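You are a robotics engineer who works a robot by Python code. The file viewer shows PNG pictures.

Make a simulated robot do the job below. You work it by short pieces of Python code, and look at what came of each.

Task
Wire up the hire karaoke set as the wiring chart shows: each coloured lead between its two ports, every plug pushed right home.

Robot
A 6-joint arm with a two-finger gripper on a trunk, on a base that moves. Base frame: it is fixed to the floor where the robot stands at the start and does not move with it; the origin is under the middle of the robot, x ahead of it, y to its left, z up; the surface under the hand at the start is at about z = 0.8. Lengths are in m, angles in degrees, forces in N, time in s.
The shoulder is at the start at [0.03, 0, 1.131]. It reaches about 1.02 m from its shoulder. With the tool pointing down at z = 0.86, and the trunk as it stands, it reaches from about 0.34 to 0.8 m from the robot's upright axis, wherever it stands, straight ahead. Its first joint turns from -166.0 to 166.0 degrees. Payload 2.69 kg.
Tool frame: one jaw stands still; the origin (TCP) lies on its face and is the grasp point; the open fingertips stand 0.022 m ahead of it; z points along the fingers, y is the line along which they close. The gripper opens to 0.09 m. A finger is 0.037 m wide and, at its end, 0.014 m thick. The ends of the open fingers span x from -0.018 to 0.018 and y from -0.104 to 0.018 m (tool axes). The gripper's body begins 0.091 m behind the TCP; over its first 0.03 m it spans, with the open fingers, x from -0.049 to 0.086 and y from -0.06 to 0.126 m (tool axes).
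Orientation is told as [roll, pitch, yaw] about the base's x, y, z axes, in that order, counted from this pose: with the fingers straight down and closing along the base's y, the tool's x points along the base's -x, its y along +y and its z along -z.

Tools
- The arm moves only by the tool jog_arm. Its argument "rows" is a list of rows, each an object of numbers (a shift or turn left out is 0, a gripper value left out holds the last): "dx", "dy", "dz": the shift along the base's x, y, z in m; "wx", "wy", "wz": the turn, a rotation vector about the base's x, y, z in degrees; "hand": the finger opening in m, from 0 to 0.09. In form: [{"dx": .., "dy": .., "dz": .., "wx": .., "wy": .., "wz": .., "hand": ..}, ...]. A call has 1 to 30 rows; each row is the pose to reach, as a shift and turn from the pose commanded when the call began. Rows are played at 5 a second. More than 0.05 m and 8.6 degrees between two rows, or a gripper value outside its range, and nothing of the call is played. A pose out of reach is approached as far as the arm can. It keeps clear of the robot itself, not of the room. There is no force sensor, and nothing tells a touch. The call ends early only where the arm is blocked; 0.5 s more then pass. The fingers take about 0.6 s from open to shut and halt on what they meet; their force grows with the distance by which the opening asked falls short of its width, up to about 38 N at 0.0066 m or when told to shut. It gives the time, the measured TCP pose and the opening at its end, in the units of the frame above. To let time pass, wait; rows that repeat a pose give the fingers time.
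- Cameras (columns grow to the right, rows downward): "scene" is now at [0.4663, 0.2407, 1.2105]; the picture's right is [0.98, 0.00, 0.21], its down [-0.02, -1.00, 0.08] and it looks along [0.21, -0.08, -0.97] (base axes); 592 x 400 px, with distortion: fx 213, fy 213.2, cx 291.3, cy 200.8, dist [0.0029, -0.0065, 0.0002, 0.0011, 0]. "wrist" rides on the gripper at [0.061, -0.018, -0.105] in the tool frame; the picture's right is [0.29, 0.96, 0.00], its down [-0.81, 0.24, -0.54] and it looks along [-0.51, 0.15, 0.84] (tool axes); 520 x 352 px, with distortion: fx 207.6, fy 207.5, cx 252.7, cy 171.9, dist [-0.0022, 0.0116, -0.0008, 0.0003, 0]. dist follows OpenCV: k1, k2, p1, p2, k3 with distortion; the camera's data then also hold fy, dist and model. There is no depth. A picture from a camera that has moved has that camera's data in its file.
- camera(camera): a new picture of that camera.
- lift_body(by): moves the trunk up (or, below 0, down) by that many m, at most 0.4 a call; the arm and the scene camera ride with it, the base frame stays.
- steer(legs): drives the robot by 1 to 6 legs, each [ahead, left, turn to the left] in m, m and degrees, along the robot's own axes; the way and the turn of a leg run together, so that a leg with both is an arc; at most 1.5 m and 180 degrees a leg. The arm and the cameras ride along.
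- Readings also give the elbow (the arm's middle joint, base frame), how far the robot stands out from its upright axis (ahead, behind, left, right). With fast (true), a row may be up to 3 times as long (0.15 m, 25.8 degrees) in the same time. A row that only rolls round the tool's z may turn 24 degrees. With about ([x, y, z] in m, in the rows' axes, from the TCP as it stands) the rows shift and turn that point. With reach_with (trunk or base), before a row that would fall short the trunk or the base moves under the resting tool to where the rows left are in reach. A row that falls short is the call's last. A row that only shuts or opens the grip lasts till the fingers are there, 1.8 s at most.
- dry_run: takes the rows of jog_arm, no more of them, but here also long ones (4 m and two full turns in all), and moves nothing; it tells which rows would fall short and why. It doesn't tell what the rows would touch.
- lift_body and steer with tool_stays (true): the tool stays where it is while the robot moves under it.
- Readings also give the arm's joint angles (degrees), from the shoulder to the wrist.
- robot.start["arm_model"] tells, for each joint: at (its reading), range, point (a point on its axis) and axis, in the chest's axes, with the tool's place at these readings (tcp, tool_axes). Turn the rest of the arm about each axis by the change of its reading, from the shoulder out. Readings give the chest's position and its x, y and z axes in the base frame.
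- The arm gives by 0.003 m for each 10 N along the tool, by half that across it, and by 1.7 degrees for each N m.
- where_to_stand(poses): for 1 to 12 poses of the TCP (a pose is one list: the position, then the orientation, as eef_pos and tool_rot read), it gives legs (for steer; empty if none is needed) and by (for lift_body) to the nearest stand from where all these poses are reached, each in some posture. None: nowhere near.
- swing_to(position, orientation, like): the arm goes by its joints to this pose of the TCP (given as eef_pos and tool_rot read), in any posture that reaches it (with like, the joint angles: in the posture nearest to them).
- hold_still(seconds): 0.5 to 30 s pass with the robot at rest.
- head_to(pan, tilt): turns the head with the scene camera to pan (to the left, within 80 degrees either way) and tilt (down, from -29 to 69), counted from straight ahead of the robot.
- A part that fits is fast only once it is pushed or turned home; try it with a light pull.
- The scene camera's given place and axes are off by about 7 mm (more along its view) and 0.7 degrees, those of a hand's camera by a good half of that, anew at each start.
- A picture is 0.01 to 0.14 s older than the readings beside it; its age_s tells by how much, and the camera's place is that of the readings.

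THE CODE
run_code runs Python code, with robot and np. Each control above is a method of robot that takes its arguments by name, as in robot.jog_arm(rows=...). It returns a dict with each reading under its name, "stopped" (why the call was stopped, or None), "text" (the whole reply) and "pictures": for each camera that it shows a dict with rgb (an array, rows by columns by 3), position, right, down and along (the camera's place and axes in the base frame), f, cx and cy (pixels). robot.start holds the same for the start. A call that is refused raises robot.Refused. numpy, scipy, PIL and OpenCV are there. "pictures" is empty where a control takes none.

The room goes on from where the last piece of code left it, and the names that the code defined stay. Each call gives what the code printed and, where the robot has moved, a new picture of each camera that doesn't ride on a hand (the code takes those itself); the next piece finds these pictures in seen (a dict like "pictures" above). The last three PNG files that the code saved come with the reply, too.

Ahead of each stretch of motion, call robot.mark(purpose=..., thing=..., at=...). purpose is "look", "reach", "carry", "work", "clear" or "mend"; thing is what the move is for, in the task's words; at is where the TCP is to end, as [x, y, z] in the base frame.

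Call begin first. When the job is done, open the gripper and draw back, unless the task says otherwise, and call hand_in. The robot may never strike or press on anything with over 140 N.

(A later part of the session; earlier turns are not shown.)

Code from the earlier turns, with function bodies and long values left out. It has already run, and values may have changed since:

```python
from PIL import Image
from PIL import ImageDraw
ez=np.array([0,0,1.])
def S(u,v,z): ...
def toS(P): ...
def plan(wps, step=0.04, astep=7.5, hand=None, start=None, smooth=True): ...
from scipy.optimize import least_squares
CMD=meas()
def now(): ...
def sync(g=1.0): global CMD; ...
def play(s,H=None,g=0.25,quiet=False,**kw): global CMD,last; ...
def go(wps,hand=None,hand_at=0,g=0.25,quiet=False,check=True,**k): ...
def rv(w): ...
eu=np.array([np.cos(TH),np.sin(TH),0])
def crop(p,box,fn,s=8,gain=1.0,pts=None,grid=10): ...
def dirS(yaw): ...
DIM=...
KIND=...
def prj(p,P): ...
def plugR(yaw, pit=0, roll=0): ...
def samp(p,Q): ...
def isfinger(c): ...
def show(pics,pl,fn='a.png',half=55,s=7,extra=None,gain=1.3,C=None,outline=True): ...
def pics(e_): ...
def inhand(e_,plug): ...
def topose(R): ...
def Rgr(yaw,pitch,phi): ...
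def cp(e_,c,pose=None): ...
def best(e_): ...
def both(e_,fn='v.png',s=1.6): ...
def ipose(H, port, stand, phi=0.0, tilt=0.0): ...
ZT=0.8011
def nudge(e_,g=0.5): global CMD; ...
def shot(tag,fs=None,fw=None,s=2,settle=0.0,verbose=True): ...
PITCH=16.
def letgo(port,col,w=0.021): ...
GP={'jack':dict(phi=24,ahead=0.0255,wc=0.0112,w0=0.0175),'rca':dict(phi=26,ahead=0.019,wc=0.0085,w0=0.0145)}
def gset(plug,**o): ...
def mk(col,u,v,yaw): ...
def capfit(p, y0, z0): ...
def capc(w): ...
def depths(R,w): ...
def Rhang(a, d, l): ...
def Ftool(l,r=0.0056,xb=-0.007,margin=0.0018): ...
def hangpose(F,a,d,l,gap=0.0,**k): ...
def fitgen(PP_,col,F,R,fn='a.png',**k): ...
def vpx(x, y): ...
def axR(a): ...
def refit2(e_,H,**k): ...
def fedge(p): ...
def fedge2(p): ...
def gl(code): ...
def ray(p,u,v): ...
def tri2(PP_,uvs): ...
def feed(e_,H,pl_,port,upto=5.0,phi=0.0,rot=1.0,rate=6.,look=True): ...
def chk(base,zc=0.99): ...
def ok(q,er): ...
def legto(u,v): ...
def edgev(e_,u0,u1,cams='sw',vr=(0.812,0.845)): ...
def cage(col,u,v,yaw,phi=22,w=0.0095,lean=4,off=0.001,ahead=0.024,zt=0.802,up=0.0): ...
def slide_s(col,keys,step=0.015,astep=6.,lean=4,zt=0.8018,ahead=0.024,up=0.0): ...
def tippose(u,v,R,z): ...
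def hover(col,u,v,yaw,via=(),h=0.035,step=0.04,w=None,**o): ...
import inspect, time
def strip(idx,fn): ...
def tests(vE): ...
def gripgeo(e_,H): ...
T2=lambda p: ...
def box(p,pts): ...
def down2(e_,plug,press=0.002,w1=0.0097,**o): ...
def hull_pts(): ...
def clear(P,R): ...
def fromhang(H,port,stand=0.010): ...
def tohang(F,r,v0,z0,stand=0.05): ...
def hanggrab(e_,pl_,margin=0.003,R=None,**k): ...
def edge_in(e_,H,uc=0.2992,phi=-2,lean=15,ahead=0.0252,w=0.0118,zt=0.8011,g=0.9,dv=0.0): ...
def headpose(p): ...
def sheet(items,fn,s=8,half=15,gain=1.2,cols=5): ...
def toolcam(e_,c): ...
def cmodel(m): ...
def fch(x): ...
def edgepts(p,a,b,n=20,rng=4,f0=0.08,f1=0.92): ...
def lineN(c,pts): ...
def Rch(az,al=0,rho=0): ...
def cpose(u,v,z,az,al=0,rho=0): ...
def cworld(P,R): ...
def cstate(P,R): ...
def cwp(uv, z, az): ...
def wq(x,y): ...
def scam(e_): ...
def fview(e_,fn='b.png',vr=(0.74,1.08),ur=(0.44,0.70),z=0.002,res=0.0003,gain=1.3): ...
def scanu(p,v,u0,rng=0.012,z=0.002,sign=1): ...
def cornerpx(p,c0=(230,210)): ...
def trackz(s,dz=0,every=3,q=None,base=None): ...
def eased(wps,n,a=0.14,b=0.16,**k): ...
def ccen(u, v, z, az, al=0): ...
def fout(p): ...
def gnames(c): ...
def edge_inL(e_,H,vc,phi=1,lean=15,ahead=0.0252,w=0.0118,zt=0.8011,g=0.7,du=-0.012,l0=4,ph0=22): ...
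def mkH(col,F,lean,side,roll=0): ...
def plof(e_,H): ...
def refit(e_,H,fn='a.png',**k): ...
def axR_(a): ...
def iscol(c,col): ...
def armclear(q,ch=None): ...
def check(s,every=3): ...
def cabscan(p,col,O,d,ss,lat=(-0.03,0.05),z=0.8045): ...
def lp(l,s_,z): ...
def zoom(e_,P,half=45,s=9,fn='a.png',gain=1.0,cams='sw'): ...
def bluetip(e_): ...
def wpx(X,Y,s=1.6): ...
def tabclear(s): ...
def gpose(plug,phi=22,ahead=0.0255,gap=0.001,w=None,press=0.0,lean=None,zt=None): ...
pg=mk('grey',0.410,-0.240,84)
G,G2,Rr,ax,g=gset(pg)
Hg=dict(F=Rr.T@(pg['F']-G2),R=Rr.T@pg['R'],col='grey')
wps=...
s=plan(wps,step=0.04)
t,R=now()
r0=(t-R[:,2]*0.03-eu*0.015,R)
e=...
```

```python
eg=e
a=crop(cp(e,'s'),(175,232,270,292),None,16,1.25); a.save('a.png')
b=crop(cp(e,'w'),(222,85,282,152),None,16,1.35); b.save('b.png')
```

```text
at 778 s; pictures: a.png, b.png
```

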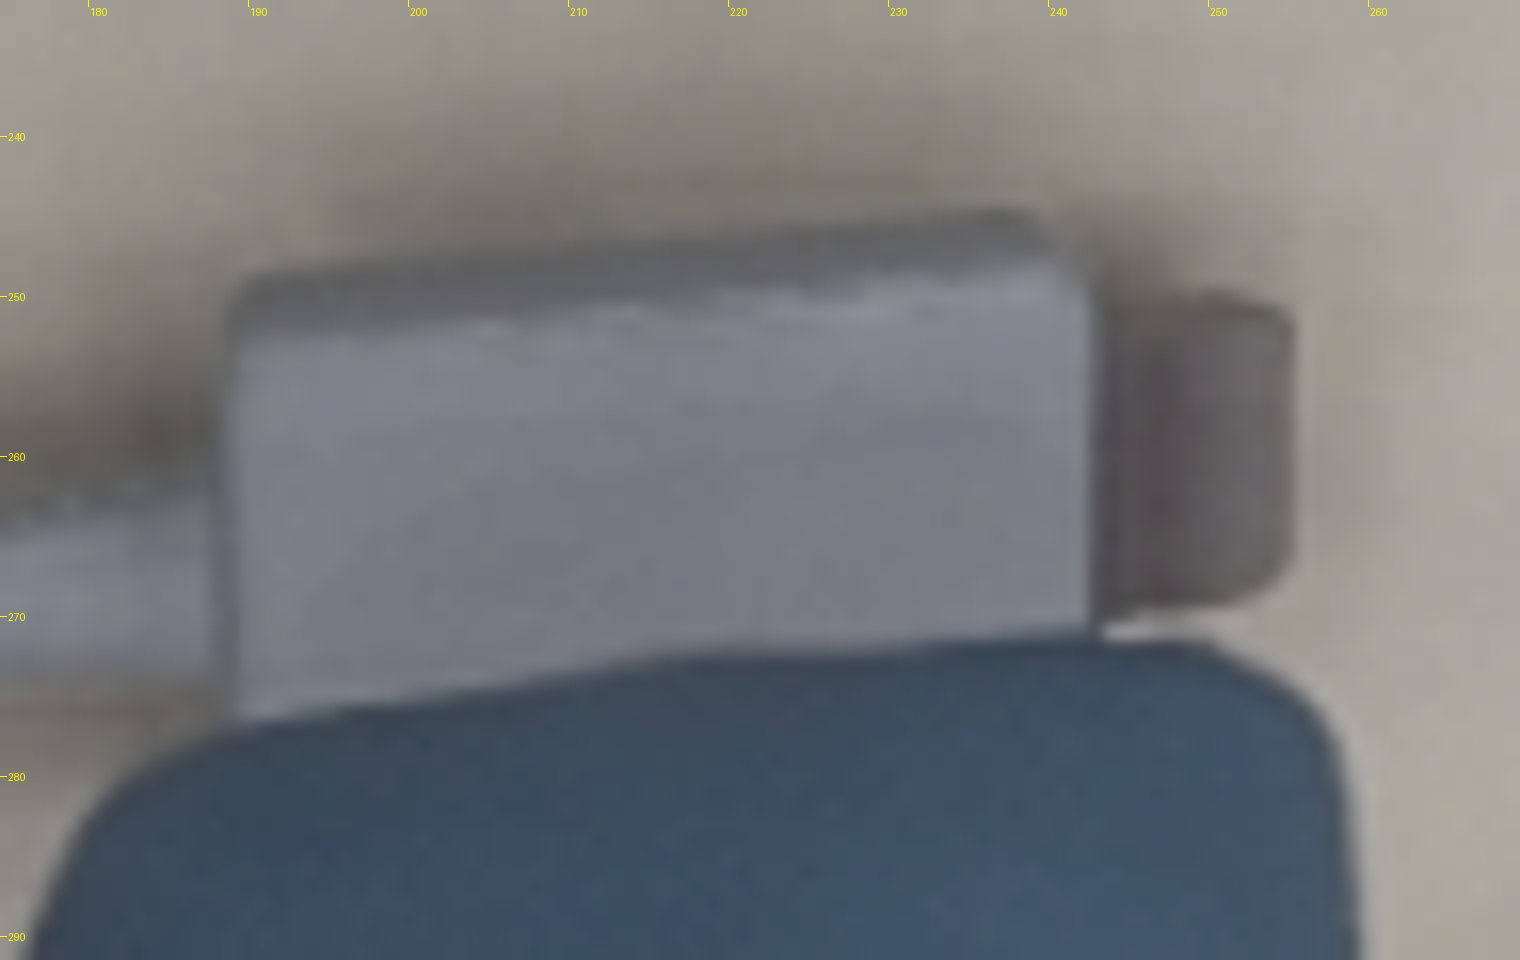

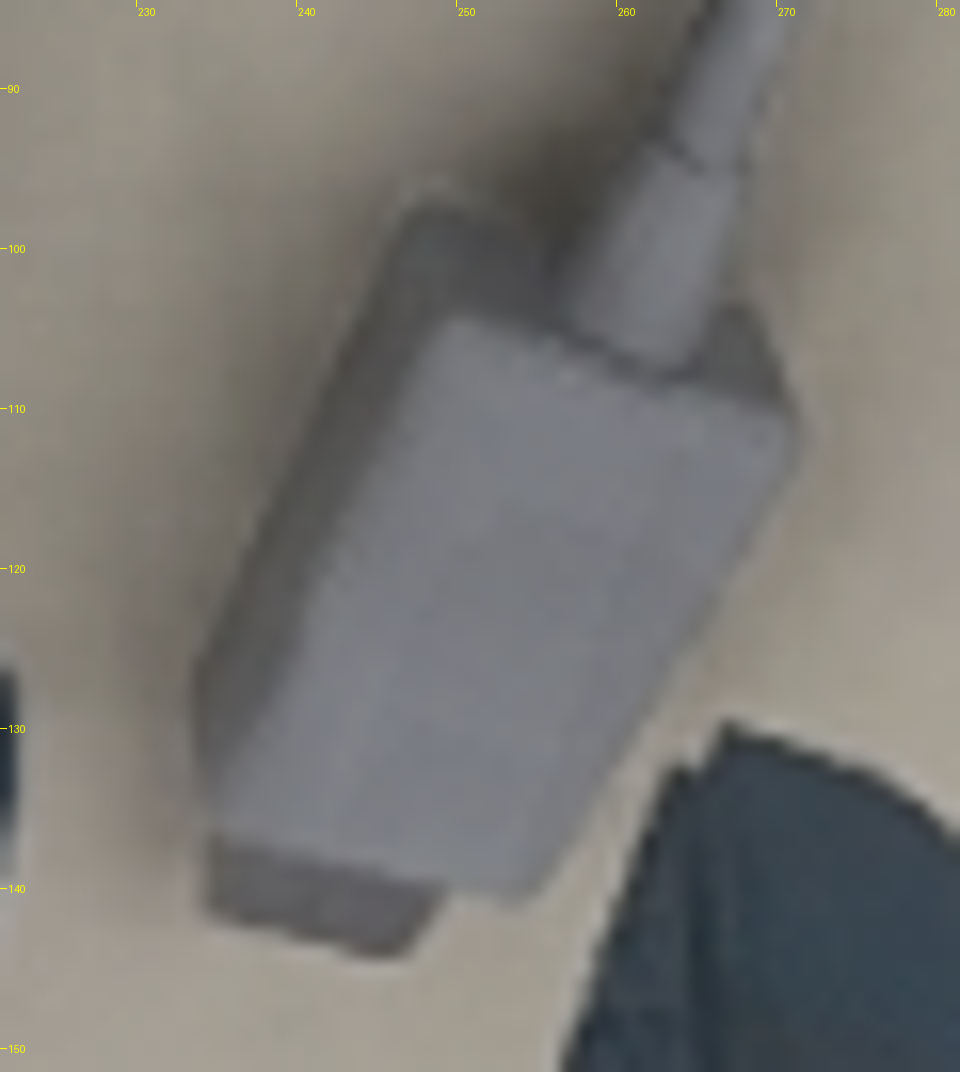

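```python
ps,pw=pics(eg)
A=lambda X,Y:(175+X/16-.5,232+Y/16-.5); B=lambda X,Y:(222+X/16-.5,85+Y/16-.5)
# edge spec: part, (sx,sy,sz) with None on the running axis
E=[(ps,0,(None,1,-1),[A(300,267),A(980,211)]),(ps,0,(None,1,1),[A(300,338),A(980,277)]),(ps,0,(1,None,1),[A(1092,330),A(1092,600)]),(ps,0,(-1,None,1),[A(236,400),A(238,680)]),
   (ps,1,(1,None,1),[A(1295,340),A(1295,540)]),(ps,1,(None,1,-1),[A(1220,290)]),(ps,1,(None,-1,1),[A(1130,618),A(1220,606)]),
   (pw,0,(-1,None,1),[B(470,315),B(770,405)]),(pw,0,(None,1,1),[B(790,465),B(550,875)]),(pw,0,(1,None,1),[B(240,833),B(430,880)]),(pw,0,(None,-1,1),[B(420,370),B(250,760)]),
   (pw,0,(None,-1,-1),[B(385,245),B(210,640)]),(pw,0,(-1,None,-1),[B(440,200),B(500,218),B(730,298)]),(pw,1,(1,None,1),[B(240,922),B(380,955)]),(pw,1,(None,1,1),[B(440,900),B(415,945)])]
def edge3(d,k,sg):
    lo=np.array([-d['L'],-d['r'],-d['h']]) if k==0 else np.array([0,-d['t'],-d['k']]); hi=np.array([0,d['r'],d['h']]) if k==0 else np.array([d['T'],d['t'],d['k']])
    return np.array([[ (lo[i] if (sg[i] if sg[i] is not None else e_)<0 else hi[i]) for i in range(3)] for e_ in (-1,1)])
def eres(E,F,R,d):
    r=[]
    for p,k,sg,pts in E:
        uv=prj(p,F+edge3(d,k,sg)@R.T); t=uv[1]-uv[0]; n=np.array([t[1],-t[0]])/np.linalg.norm(t); r+=[(np.array(q)-uv[0])@n for q in pts]
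    return np.array(r)
def unp(x):
    d=dict(zip('LrhTtk',x[4:]*1e-3)); return S(x[0]*1e-3,x[1]*1e-3,ZT+d['h']+x[2]*1e-3),plugR(x[3]),d
so=least_squares(lambda x:np.r_[eres(E,*unp(x)),x[2]/3,(x[9]-2.2)/1.5],[410,-241,0,78,30.5,9.5,5.3,9.5,6.8,2.2]); print(so.x.round(2),np.abs(so.fun).max().round(2),so.fun.round(1))
F_,R_,d_=unp(so.x); plg=dict(F=F_,R=R_,d=d_,col='grey',ypr=np.array([so.x[3],0,0]),tip=F_+R_[:,0]*d_['T']); show([ps,pw],plg,half=45,s=9)
```

```text
[ 408.3  -240.49   -0.17   75.18   31.13    9.41    4.92    9.05    6.37    1.53] 1.09 [-0.  -0.1  0.2  0.1  0.2 -0.1 -0.2 -0.3 -0.1 -0.4 -0.5 -0.2 -0.2  0.2  0.7  0.   0.2 -0.1 -0.1 -0.   1.1 -0.5  0.  -0.1  0.  -0.1  0.4  0.4  0.   0.1 -0.1
 -0.4]
at 778 s; pictures: a.png
```

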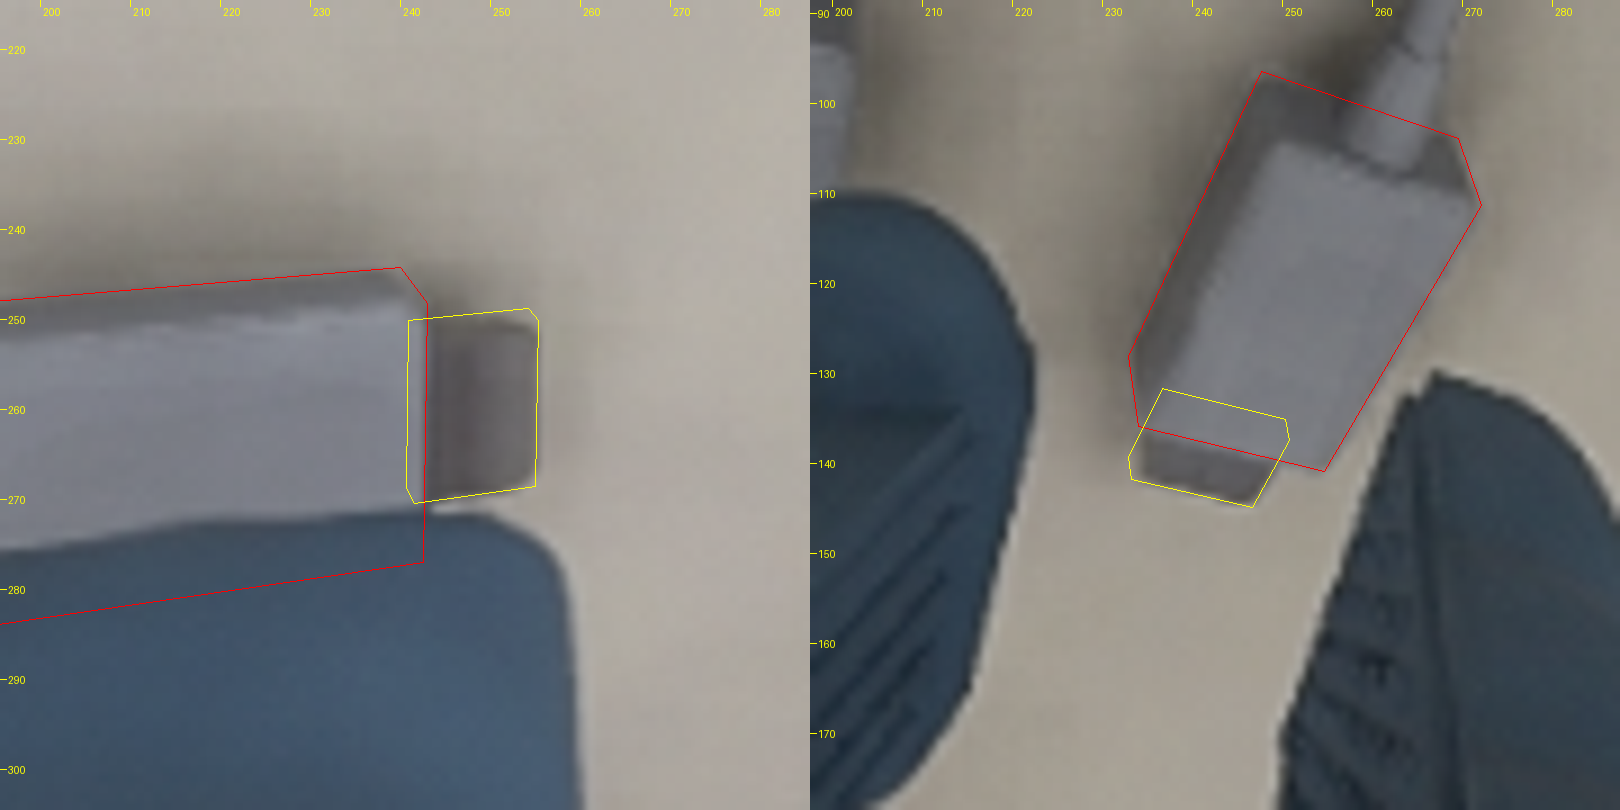

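```python
DIM['usb'].update(L=0.0311,r=0.0094,h=0.0049,T=0.0091,t=0.0064,k=0.0018)
def _lohi(d,k):
    if k==0: return np.array([-d['L'],-d['r'],-d['h']]),np.array([0,d['r'],d['h']])
    if k==1: return np.array([0,-d['t'],-d['k']]),np.array([d['T'],d['t'],d['k']])
    return np.array([-d['L']-0.03,-0.0045,-0.0045]),np.array([-d['L'],0.0045,0.0045])
def _hit(o,P,lo,hi):
    dd=P-o; dd=np.where(abs(dd)<1e-9,1e-9,dd); t0=(lo-o)/dd; t1=(hi-o)/dd; a=np.minimum(t0,t1).max(); b=np.maximum(t0,t1).min(); return a<b and a<0.999 and b>0
def boxedges(p,F,R,d,tip=True,sp=1.0,panel=None):
    o=R.T@(np.array(p['position'])-F); out=[]
    for k in ((0,1) if tip else (0,)):
        lo,hi=_lohi(d,k)
        for ax in range(3):
            j,l=[i for i in range(3) if i!=ax]
            for sj in (-1,1):
                for sl in (-1,1):
                    sg=[None]*3; sg[j]=sj; sg[l]=sl
                    if k==1 and sg[0]==-1: continue
                    vj=o[j]>hi[j] if sj>0 else o[j]<lo[j]; vl=o[l]>hi[l] if sl>0 else o[l]<lo[l]
                    if not(vj or vl): continue
                    e3=edge3(d,k,sg); uv=prj(p,F+e3@R.T); t=uv[1]-uv[0]; ln=np.linalg.norm(t); L3=np.linalg.norm(e3[1]-e3[0])
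                    if ln<3: continue
                    n=np.array([t[1],-t[0]])/ln; cen=prj(p,F+R@((lo+hi)/2))[0]
                    if (uv.mean(0)-cen)@n<0: n=-n
                    gap=9.
                    for i_,v_ in ((j,vj),(l,vl)):
                        if v_:
                            s2=list(sg); m_=l if i_==j else j; s2[m_]=-s2[m_]; u2=prj(p,F+edge3(d,k,s2)@R.T); gap=min(gap,abs((u2.mean(0)-uv.mean(0))@n))
                    if vj and vl and gap<2.6: continue
                    m0=0.0013/L3; m1=(0.0022 if k==1 else 0.0013)/L3
                    if k==1 and ax!=0: m0=m1
                    for tt in np.arange(m0,1-m1,sp/ln):
                        P=e3[0]*(1-tt)+e3[1]*tt
                        if any(_hit(o,P,*(np.array(_lohi(d,k2))+np.array([[-1],[1]])*0.0007)) for k2 in range(3) if k2!=k): continue
                        if panel is not None and k==1 and toS(F+R@P)[0]>panel-0.001: continue
                        q=uv[0]*(1-tt)+uv[1]*tt
                        out.append((k,tuple(sg),tt,q,n,vj and vl,gap))
    return out
def fitbox(PP_,col,F,R,free='xyzYPR',dimfree='',rngs=(4,3,2,1.5,1.3),prior=(0.003,4.),tip=True,d=None,fn='a.png',verbose=True,thr=6,half=45,sc=9,gain=1.4,mask=None):
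    d0=dict(d or DIM[KIND[col]]); F0=np.array(F,float); R_0=np.array(R); keys=list(free)+['d'+k for k in dimfree]
    def unpack(x):
        v=dict(zip(keys,x)); return F0+0.001*S(v.get('x',0),v.get('y',0),v.get('z',0)),R_0@rv(np.radians([v.get('R',0),-v.get('P',0),v.get('Y',0)])),{k:d0[k]+0.001*v.get('d'+k,0) for k in d0}
    x=np.zeros(len(keys)); sg_=np.array([prior[0]*1000 if c in 'xyz' else (prior[1] if c in 'YPR' else 1.5) for c in keys]); M=[]; so=None
    for rng in rngs:
        Fx,Rx,dx=unpack(x); M=[]
        for ip,p in enumerate(PP_):
            Hh,Ww=p['rgb'].shape[:2]
            for k,sg,tt,q,n,inner,gap in boxedges(p,Fx,Rx,dx,tip,panel=0.7442):
                if not(4<q[0]<Ww-4 and 4<q[1]<Hh-4) or (mask and mask(ip,k,q)): continue
                rg=min(rng,max(1.3,gap*0.55)); ts=np.arange(-rg,rg+.01,.25); Q=q+ts[:,None]*n; tn=np.array([n[1],-n[0]])
                sm=lambda Z:(samp(p,Z)*2+samp(p,Z+tn)+samp(p,Z-tn))/4
                gm=np.linalg.norm(sm(Q+n*.5)-sm(Q-n*.5),axis=1); ok=~isfinger(samp(p,Q-n*1.2))&~isfinger(samp(p,Q+n*1.2))
                if not ok.all() and ok.mean()<0.6: continue
                s_=gm*ok*np.exp(-(ts/rg)**2*.5); m=s_.argmax()
                if s_[m]<thr or m in(0,len(ts)-1) or gm[m]<max(gm[m-1],gm[m+1])*0.93: continue
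                w=np.maximum(gm-0.6*gm[m],0)*(abs(ts-ts[m])<1.01); M.append((ip,k,sg,tt,q+n*(w@ts)/w.sum(),n))
        if len(M)<6: print('few edges',len(M)); break
        grp={}
        for i,m in enumerate(M): grp.setdefault(m[:3],[]).append(i)
        tA=np.array([m[3] for m in M])[:,None]; qA=np.array([m[4] for m in M]); nA=np.array([m[5] for m in M])
        def f(x):
            Fx,Rx,dx=unpack(x); r=np.zeros(len(M))
            for (ip,k,sg),ii in grp.items():
                e3=Fx+edge3(dx,k,sg)@Rx.T; r[ii]=((prj(PP_[ip],e3[0]*(1-tA[ii])+e3[1]*tA[ii])-qA[ii])*nA[ii]).sum(1)
            return np.r_[r,x/sg_*0.5]
        so=least_squares(f,x,loss='cauchy',f_scale=max(0.4,rng/5)); x=so.x
    Fx,Rx,dx=unpack(x); pl_=dict(F=Fx,R=Rx,d=dx,col=col,ypr=np.array(topose(Rx)),tip=Fx+Rx[:,0]*dx['T'])
    if verbose and so is not None:
        J=so.jac; C=np.linalg.pinv(J.T@J)*0.6**2
        print(col,'F',toS(Fx),'ypr',pl_['ypr'].round(1),{k:round(dx[k]*1e3,2) for k in dimfree},'n',[sum(m[0]==i for m in M) for i in range(len(PP_))],'med %.2f'%np.median(abs(so.fun[:len(M)])),'sd',np.sqrt(np.diag(C)).round(1))
    if fn:
        ims=[]
        for ip,p in enumerate(PP_):
            c=prj(p,Fx-Rx[:,0]*0.009)[0]; box=(int(c[0])-half,int(c[1])-half,int(c[0])+half,int(c[1])+half); I=crop(p,box,None,sc,gain); D=ImageDraw.Draw(I); T=lambda q:((q[0]-box[0]+.5)*sc,(q[1]-box[1]+.5)*sc)
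            for k,sg in {(m[0],m[1]) for m in boxedges(p,Fx,Rx,dx,True,sp=2.)}:
                uv=prj(p,Fx+edge3(dx,k,sg)@Rx.T); D.line([T(uv[0]),T(uv[1])],fill='red' if k==0 else 'cyan')
            for m in M:
                if m[0]==ip: X,Y=T(m[4]); D.ellipse([X-1.5,Y-1.5,X+1.5,Y+1.5],fill='lime')
            ims.append(I)
        I=Image.new('RGB',(sum(i.width for i in ims),ims[0].height)); x0=0
        for i in ims: I.paste(i,(x0,0)); x0+=i.width
        I.save(fn)
    return pl_
plg=fitbox(pics(eg),'grey',plg['F']+S(0.001,0.001,0.0005),plugR(77),free='xyzYPR',dimfree='LrhTtk')
```

```text
grey F [ 0.4084 -0.2411  0.8073] ypr [78.2 -5.3 -4.4] {'L': np.float64(30.27), 'r': np.float64(9.85), 'h': np.float64(4.2), 'T': np.float64(9.82), 't': np.float64(6.47), 'k': np.float64(0.6)} n [106, 130] med 0.21 sd [0.1 0.2 0.2 0.3 0.8 0.8 0.2 0.1 0.2 0.3 0.2 0.7]
at 778 s; pictures: a.png
```

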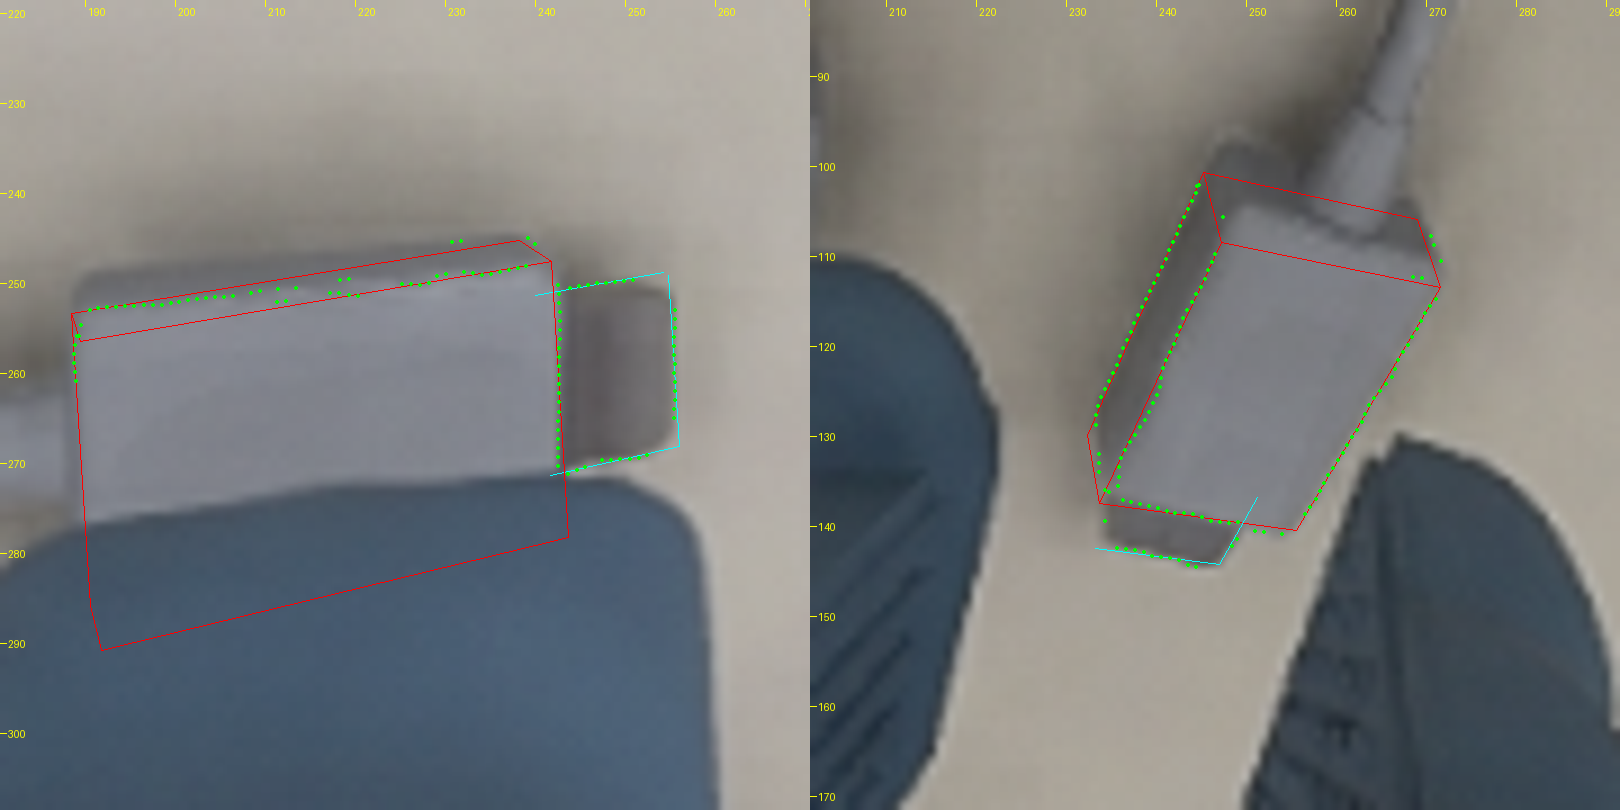

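```python
def bscore(PP_,pl_,tip=True,mask=None):
    s_=0
    for ip,p in enumerate(PP_):
        Ed=[m for m in boxedges(p,pl_['F'],pl_['R'],pl_['d'],tip,panel=0.7442) if not(mask and mask(ip,m[0],m[3]))]
        if not Ed: continue
        q=np.array([m[3] for m in Ed]); n=np.array([m[4] for m in Ed]); ok=~isfinger(samp(p,q-n*1.2))&~isfinger(samp(p,q+n*1.2))
        g=lambda o:np.linalg.norm(samp(p,q+n*(o+.5))-samp(p,q+n*(o-.5)),axis=1); g0=g(0); pk=g0-0.5*np.maximum(g(1.2),g(-1.2))
        s_+=(ok*np.tanh(np.maximum(pk,0)/8)).sum()
    return s_
def fitboxm(PP_,col,F,R,n=10,sp=0.001,sa=2.5,**k):
    rs=np.random.RandomState(0); res=[]; fr=k.get('free','xyzYPR'); k2=dict(k,fn=None,verbose=False,dimfree='')
    for i in range(n):
        a=rs.randn(6)*(i>0)*[c in fr for c in 'xyzRPY']
        q=fitbox(PP_,col,F+S(*a[:3])*sp,R@rv(np.radians(a[3:]*sa)),**dict(k2,rngs=(2.5,1.8,1.3))); res.append((bscore(PP_,q,k.get('tip',True),k.get('mask')),i,q))
    res.sort(key=lambda r:-r[0]); print('  scores',[int(r[0]) for r in res]); q=res[0][2]
    return fitbox(PP_,col,q['F'],q['R'],**dict(k,rngs=(1.5,1.3,1.3)))
t0=time.time()
plg=fitboxm(pics(eg),'grey',S(0.409,-0.2395,0.8065),plugR(77),dimfree='LrhTt'); print(time.time()-t0)
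```

```text
scores [277, 277, 276, 276, 276, 191, 191, 184, 172, 141]
grey F [ 0.4082 -0.2407  0.8065] ypr [75.5  0.6 -1.3] {'L': np.float64(31.01), 'r': np.float64(9.66), 'h': np.float64(5.0), 'T': np.float64(9.11), 't': np.float64(6.13)} n [155, 155] med 0.11 sd [0.1 0.1 0.2 0.2 0.6 0.5 0.1 0.1 0.1 0.2 0.1]
6.521073818206787
at 778 s; pictures: a.png
```

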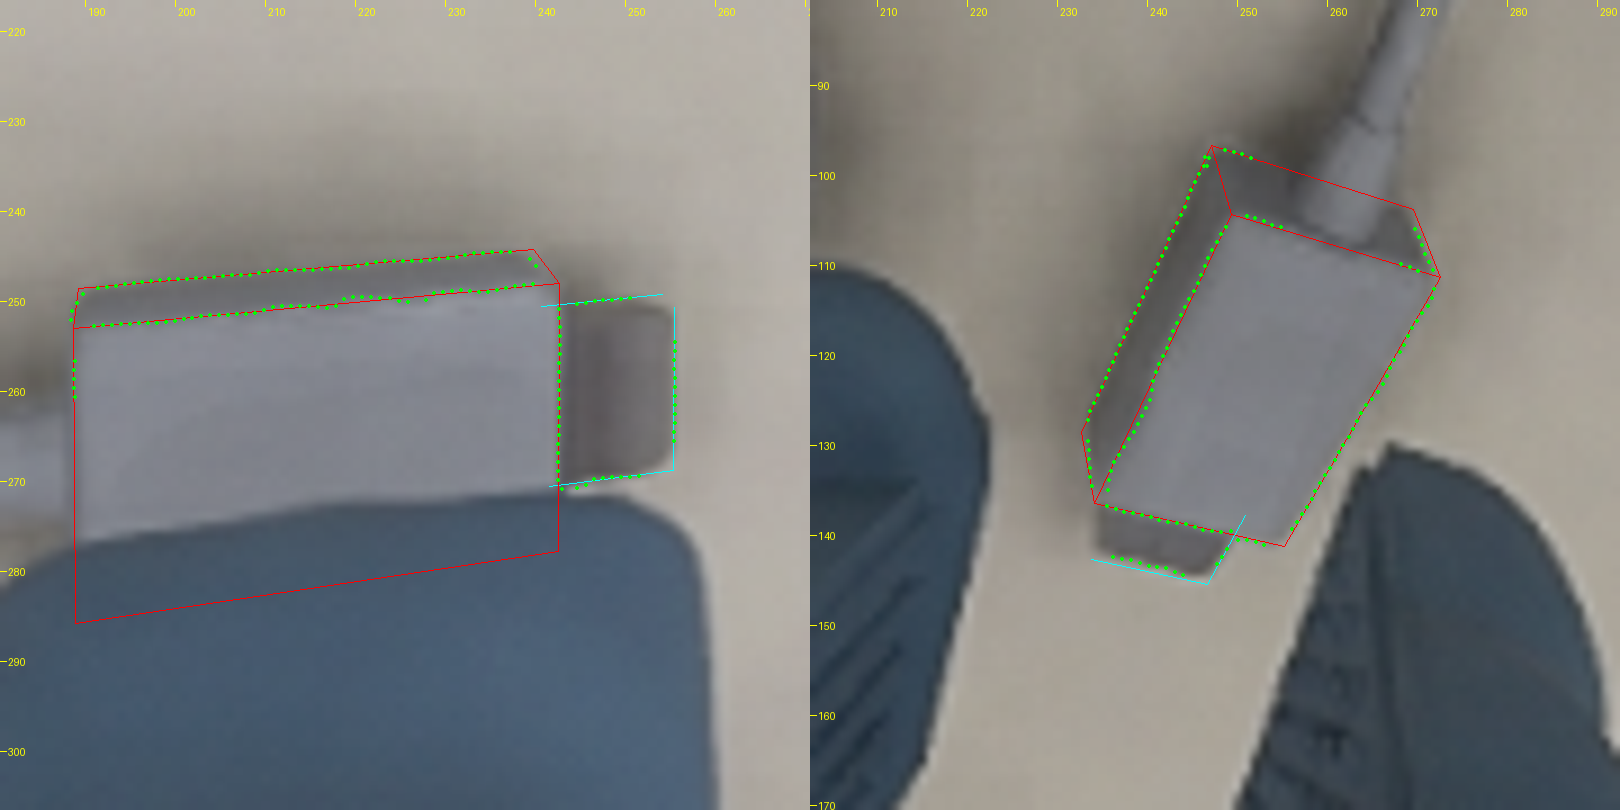

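```python
DIM['usb'].update(L=0.031,r=0.0097,h=0.005,T=0.0091,t=0.0061,k=0.002)
_refit_round=refit
def refit(e_,H,fn='a.png',**k):
    if 'h' not in DIM[KIND[H['col']]]: return _refit_round(e_,H,fn=fn,**k)
    t,R=best(e_); k.pop('rngs',None); k.pop('mask',None); k.setdefault('n',8)
    pl_=fitboxm(pics(e_),H['col'],t+R@H['F'],R@H['R'],fn=fn,**k); Hn=inhand(e_,pl_); a=Hn['R'][:,0]
    print('  in tool F',(Hn['F']*1000).round(1),'lean %.1f side %.1f roll %.1f'%(np.degrees(np.arctan2(a[2],-a[0])),np.degrees(np.arcsin(a[1])),hroll(Hn))); return Hn,pl_
def hroll(H):
    a=H['R'][:,0]; y=np.array([0,1.,0]); y=y-a*(y@a); y/=np.linalg.norm(y); l=H['R'][:,1]; return np.degrees(np.arctan2(np.cross(y,l)@a,y@l))
def grabb(e_,plug,press=0.003,**o):
    nudge(e_,0.7); G,G2,Rr,ax,g=gset(plug,zt=o.pop('zt',ZT),**o)
    robot.mark(purpose='reach',thing=plug['col']+' lead, plug',at=G2.tolist())
    s=plan([(G+ax*0.017,Rr),(G,Rr)],step=0.011,astep=4.5,smooth=False); d=G2-G; G3=G2-ez*press; w1=max(g['w0']-0.0035,g['wc']+0.001)
    s+=[(G+d*0.6,Rr),(G2-ez*press*.5,Rr),(G3,Rr),(G3,Rr)]
    play(s,[g['w0']]*(len(s)-4)+[w1]*3+[0.0],g=0)
    Hh=dict(F=Rr.T@(plug['F']-G2),R=Rr.T@plug['R'],col=plug['col'])
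    e2_=shot(plug['col']+' closed'); both(e2_); Hh,pl_=refit(e2_,Hh,prior=(0.003,4.)); print('  G2 z %.4f'%G2[2],'tcp z %.4f'%best(e2_)[0][2]); return e2_,Hh,pl_
GP['usb'].update(wc=0.0175,w0=0.0245)
plg=mk('grey',0.4082,-0.2407,75.5)
G,G2,Rr,ax,g=gset(plg); print(toS(G),toS(G2),toS(best(eg)[0]),clear(G2,Rr))
e,Hg,pl=grabb(eg,plg,press=0.003)
```

```text
[ 0.3956 -0.2638  0.8284] [ 0.3963 -0.264   0.825 ] [ 0.4119 -0.2631  0.8622] ('chartfoot', np.float64(0.059), 'minz 0.874')
t 780.5 uvz [ 0.3956 -0.2664  0.8243] err mm [-0.7 -2.4  2.3] aerr 0.11 w 0.0185 q [40.0, 40.3, 0.0, 101.0, 5.9, 58.4, -125.9] zc 1.0326
  reg {'s': [], 'w': []} rms 0.00 d [0. 0. 0.] vs cmd [-0.7 -1.2  2.6]
  scores [128, 127, 125, 97, 95, 93, 83, 56]
grey F [ 0.4087 -0.2415  0.8067] ypr [73.8 -1.3 -3.8] {} n [88, 55] med 0.15 sd [0.1 0.1 0.1 0.4 0.5 0.7]
  in tool F [-21.2 -10.9  22. ] lean 15.8 side -2.0 roll -17.8
  G2 z 0.8250 tcp z 0.8246
at 781 s; pictures: scene, v.png, a.png
```

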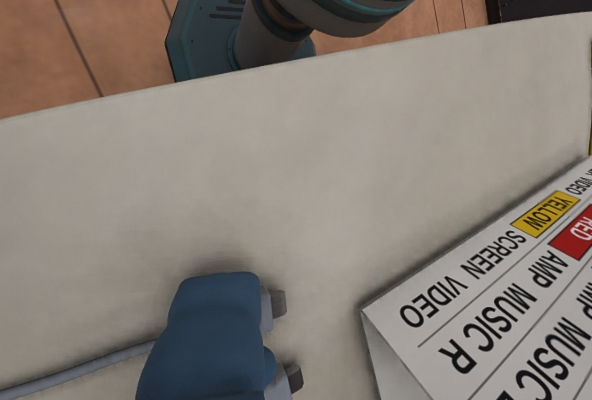

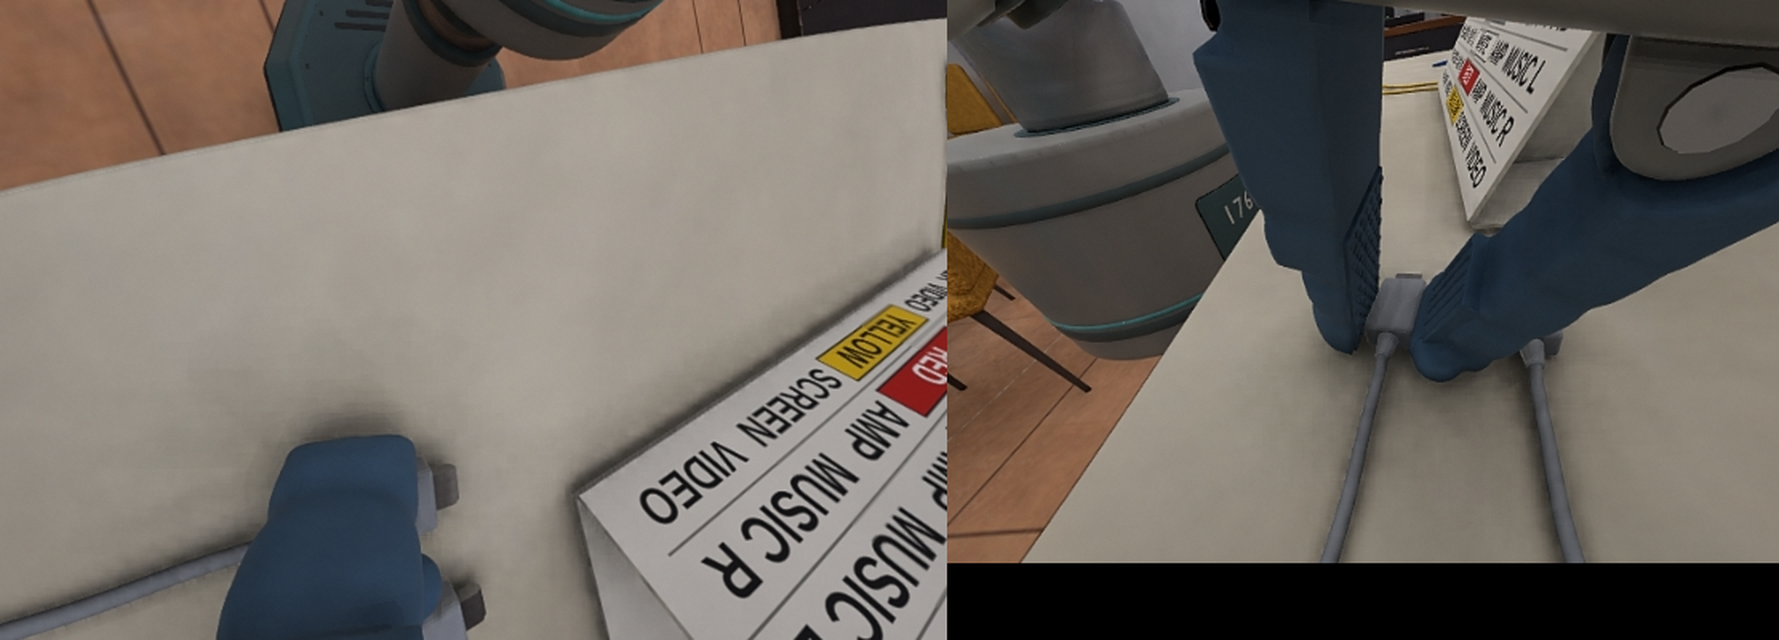

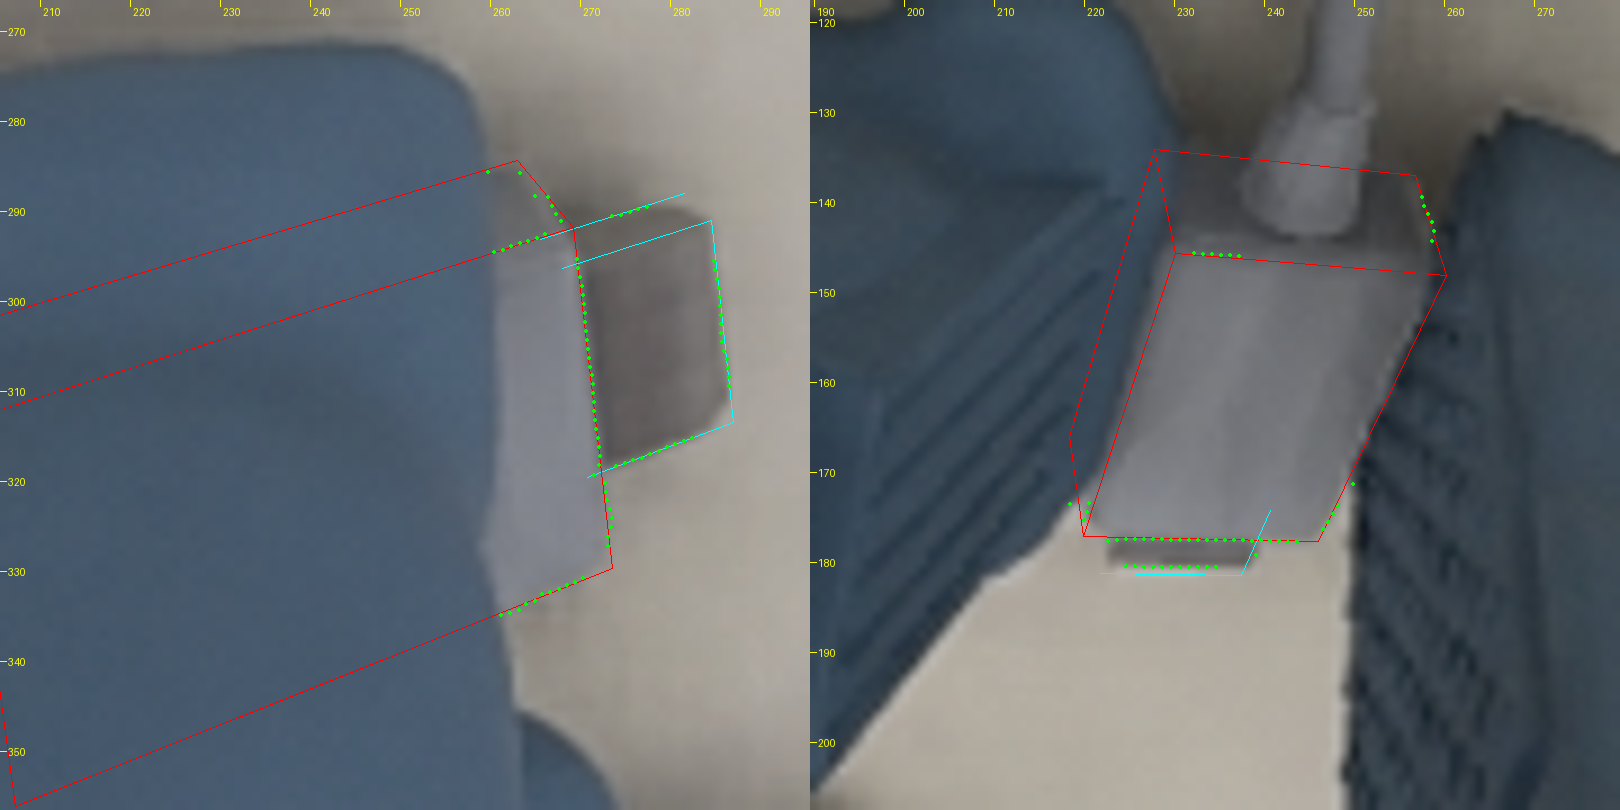

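```python
nudge(e,1.0); t,R=now()
robot.mark(purpose='carry',thing='grey lead to PAD LINK',at=ipose(Hg,'LINK',0.011)[0].tolist())
wps=[(t+ez*0.04,R),(S(0.39,-0.32,1.0),Rgr(68,10,10)),(S(0.385,-0.345,1.165),Rgr(60,5,8))]
s=plan(wps,step=0.03); check(s)
go(wps,step=0.03,g=0)
e=shot('grey lifted',settle=0.3); both(e); Hg,pl=refit(e,Hg,prior=(0.003,4.)); print(e['width'])
```

```text
14 rows; hand ('chartlow', np.float64(0.065)) arm axis ('chartlow', np.float64(0.17)) q min [  40.   23.    0.   72.    1.   60. -125.] max [  45.   39.    0.  100.    6.   95. -113.] max step 4.0
t 783.8 uvz [ 0.3838 -0.3438  1.1616] err mm [-1.2  1.2 -3.4] aerr 0.15 w 0.0185 q [45.0, 22.3, 0.0, 72.9, 1.5, 93.9, -112.8] zc 1.0326
  reg {'s': [], 'w': []} rms 0.00 d [0. 0. 0.] vs cmd [-0.1  1.6 -3.5]
  scores [139, 135, 135, 135, 135, 135, 98, 88]
grey F [ 0.4032 -0.3275  1.1403] ypr [ 60.8 -11.1  -5.7] {} n [99, 53] med 0.17 sd [0.1 0.1 0.2 0.4 0.5 0.8]
  in tool F [-21.2 -10.7  21.7] lean 16.1 side -0.8 roll -13.7
0.0185
at 784 s; pictures: scene, v.png, a.png
```

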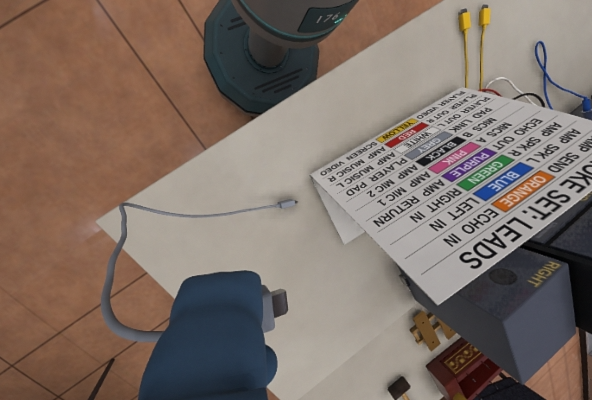

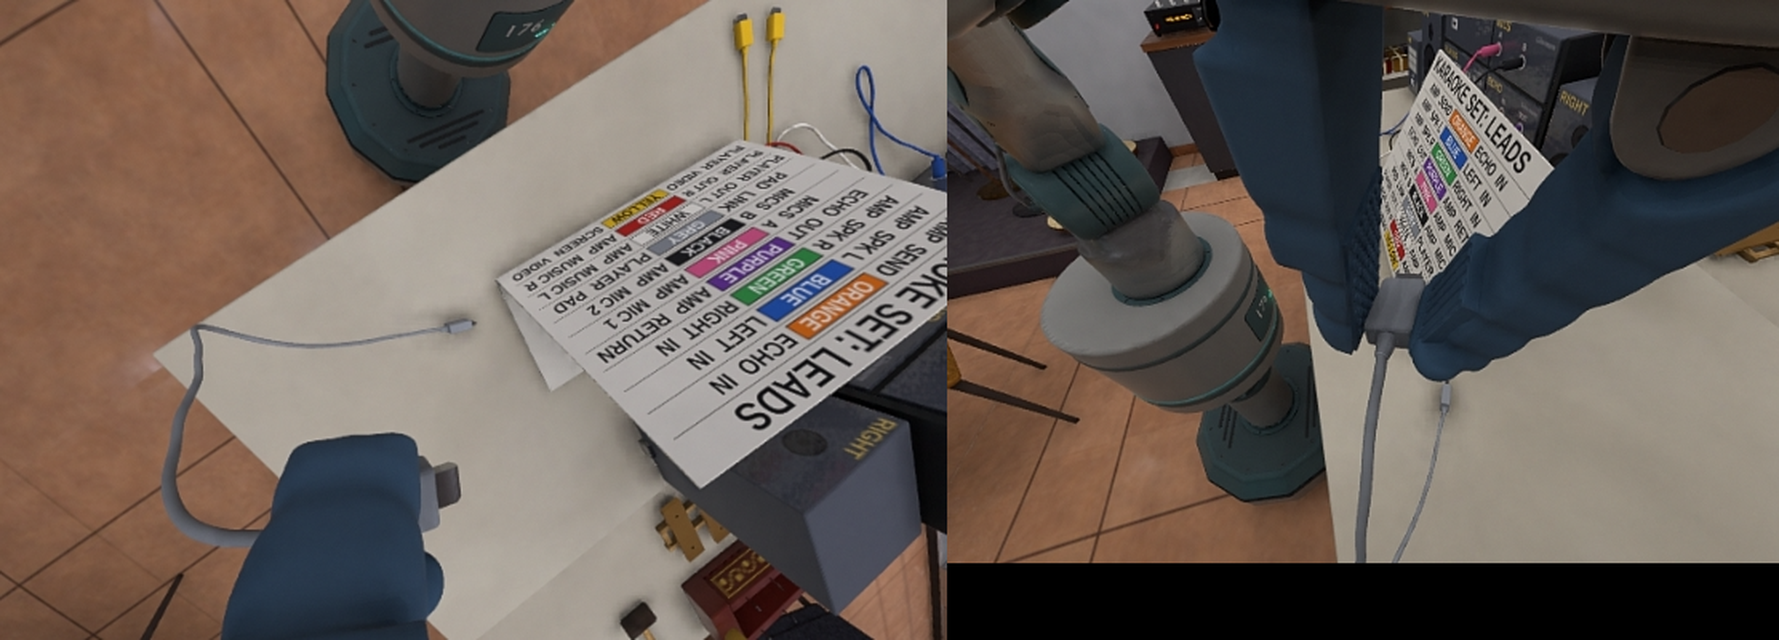

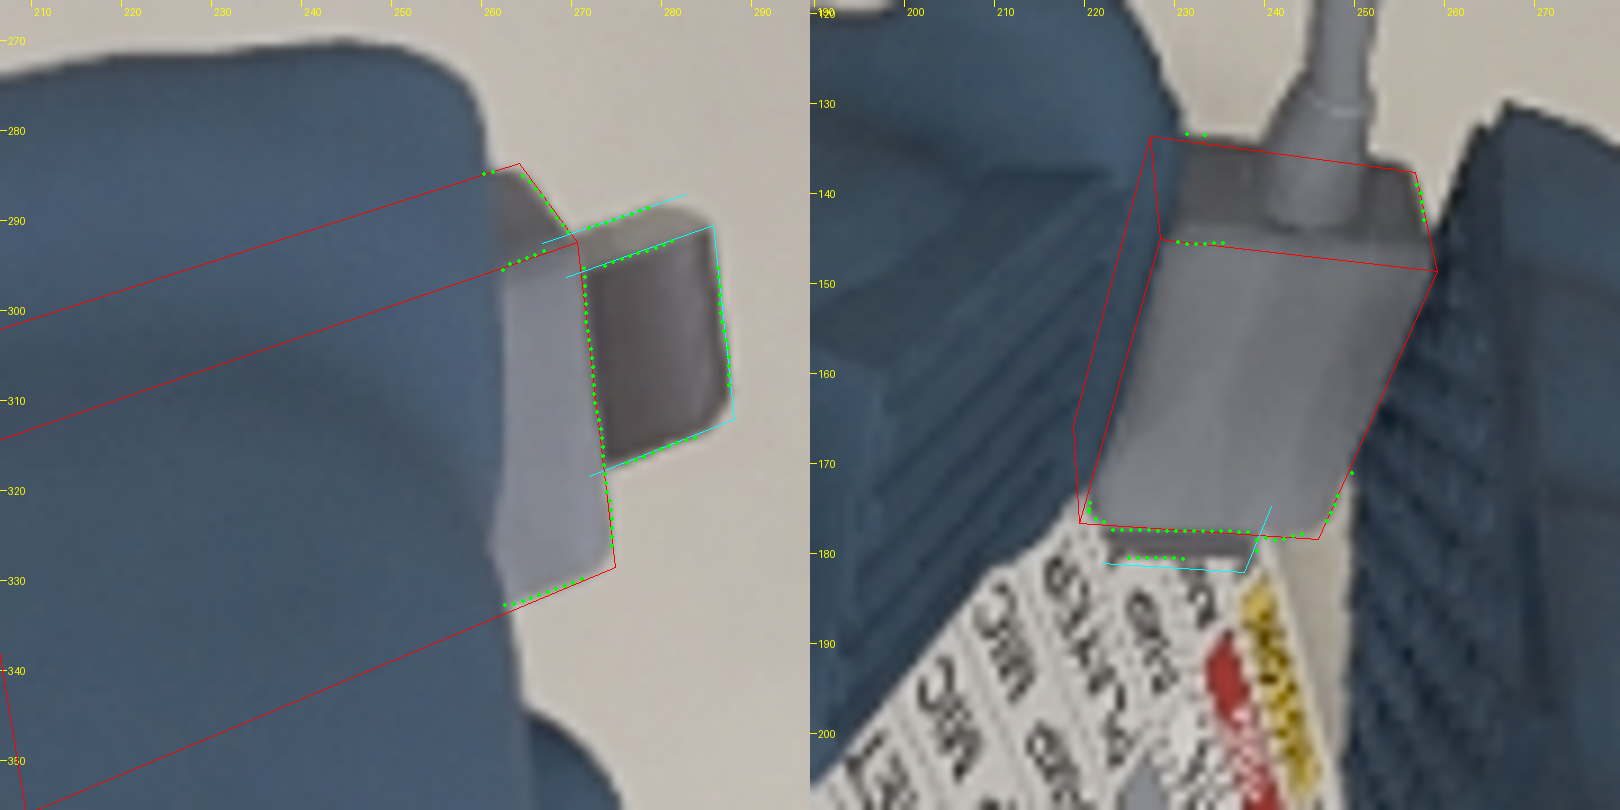

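```python
last=robot.lift_body(by=0.32); sync(1.0); print(last['stopped'],toS(CMD[0]),last['chest position'],last['width'])
e=shot('grey high',settle=0.5); both(e)
```

```text
None [ 0.3841 -0.3446  1.4803] [0.0219, 0.0827, 1.3513] 0.0185
  reg {'s': ['PPAD', 'LINK'], 'w': ['PPAD']} rms 0.08 d [-0.3 -0.1 -0.1] vs cmd [-0.3 -0.1  0.5]
at 789 s; pictures: scene, v.png
```

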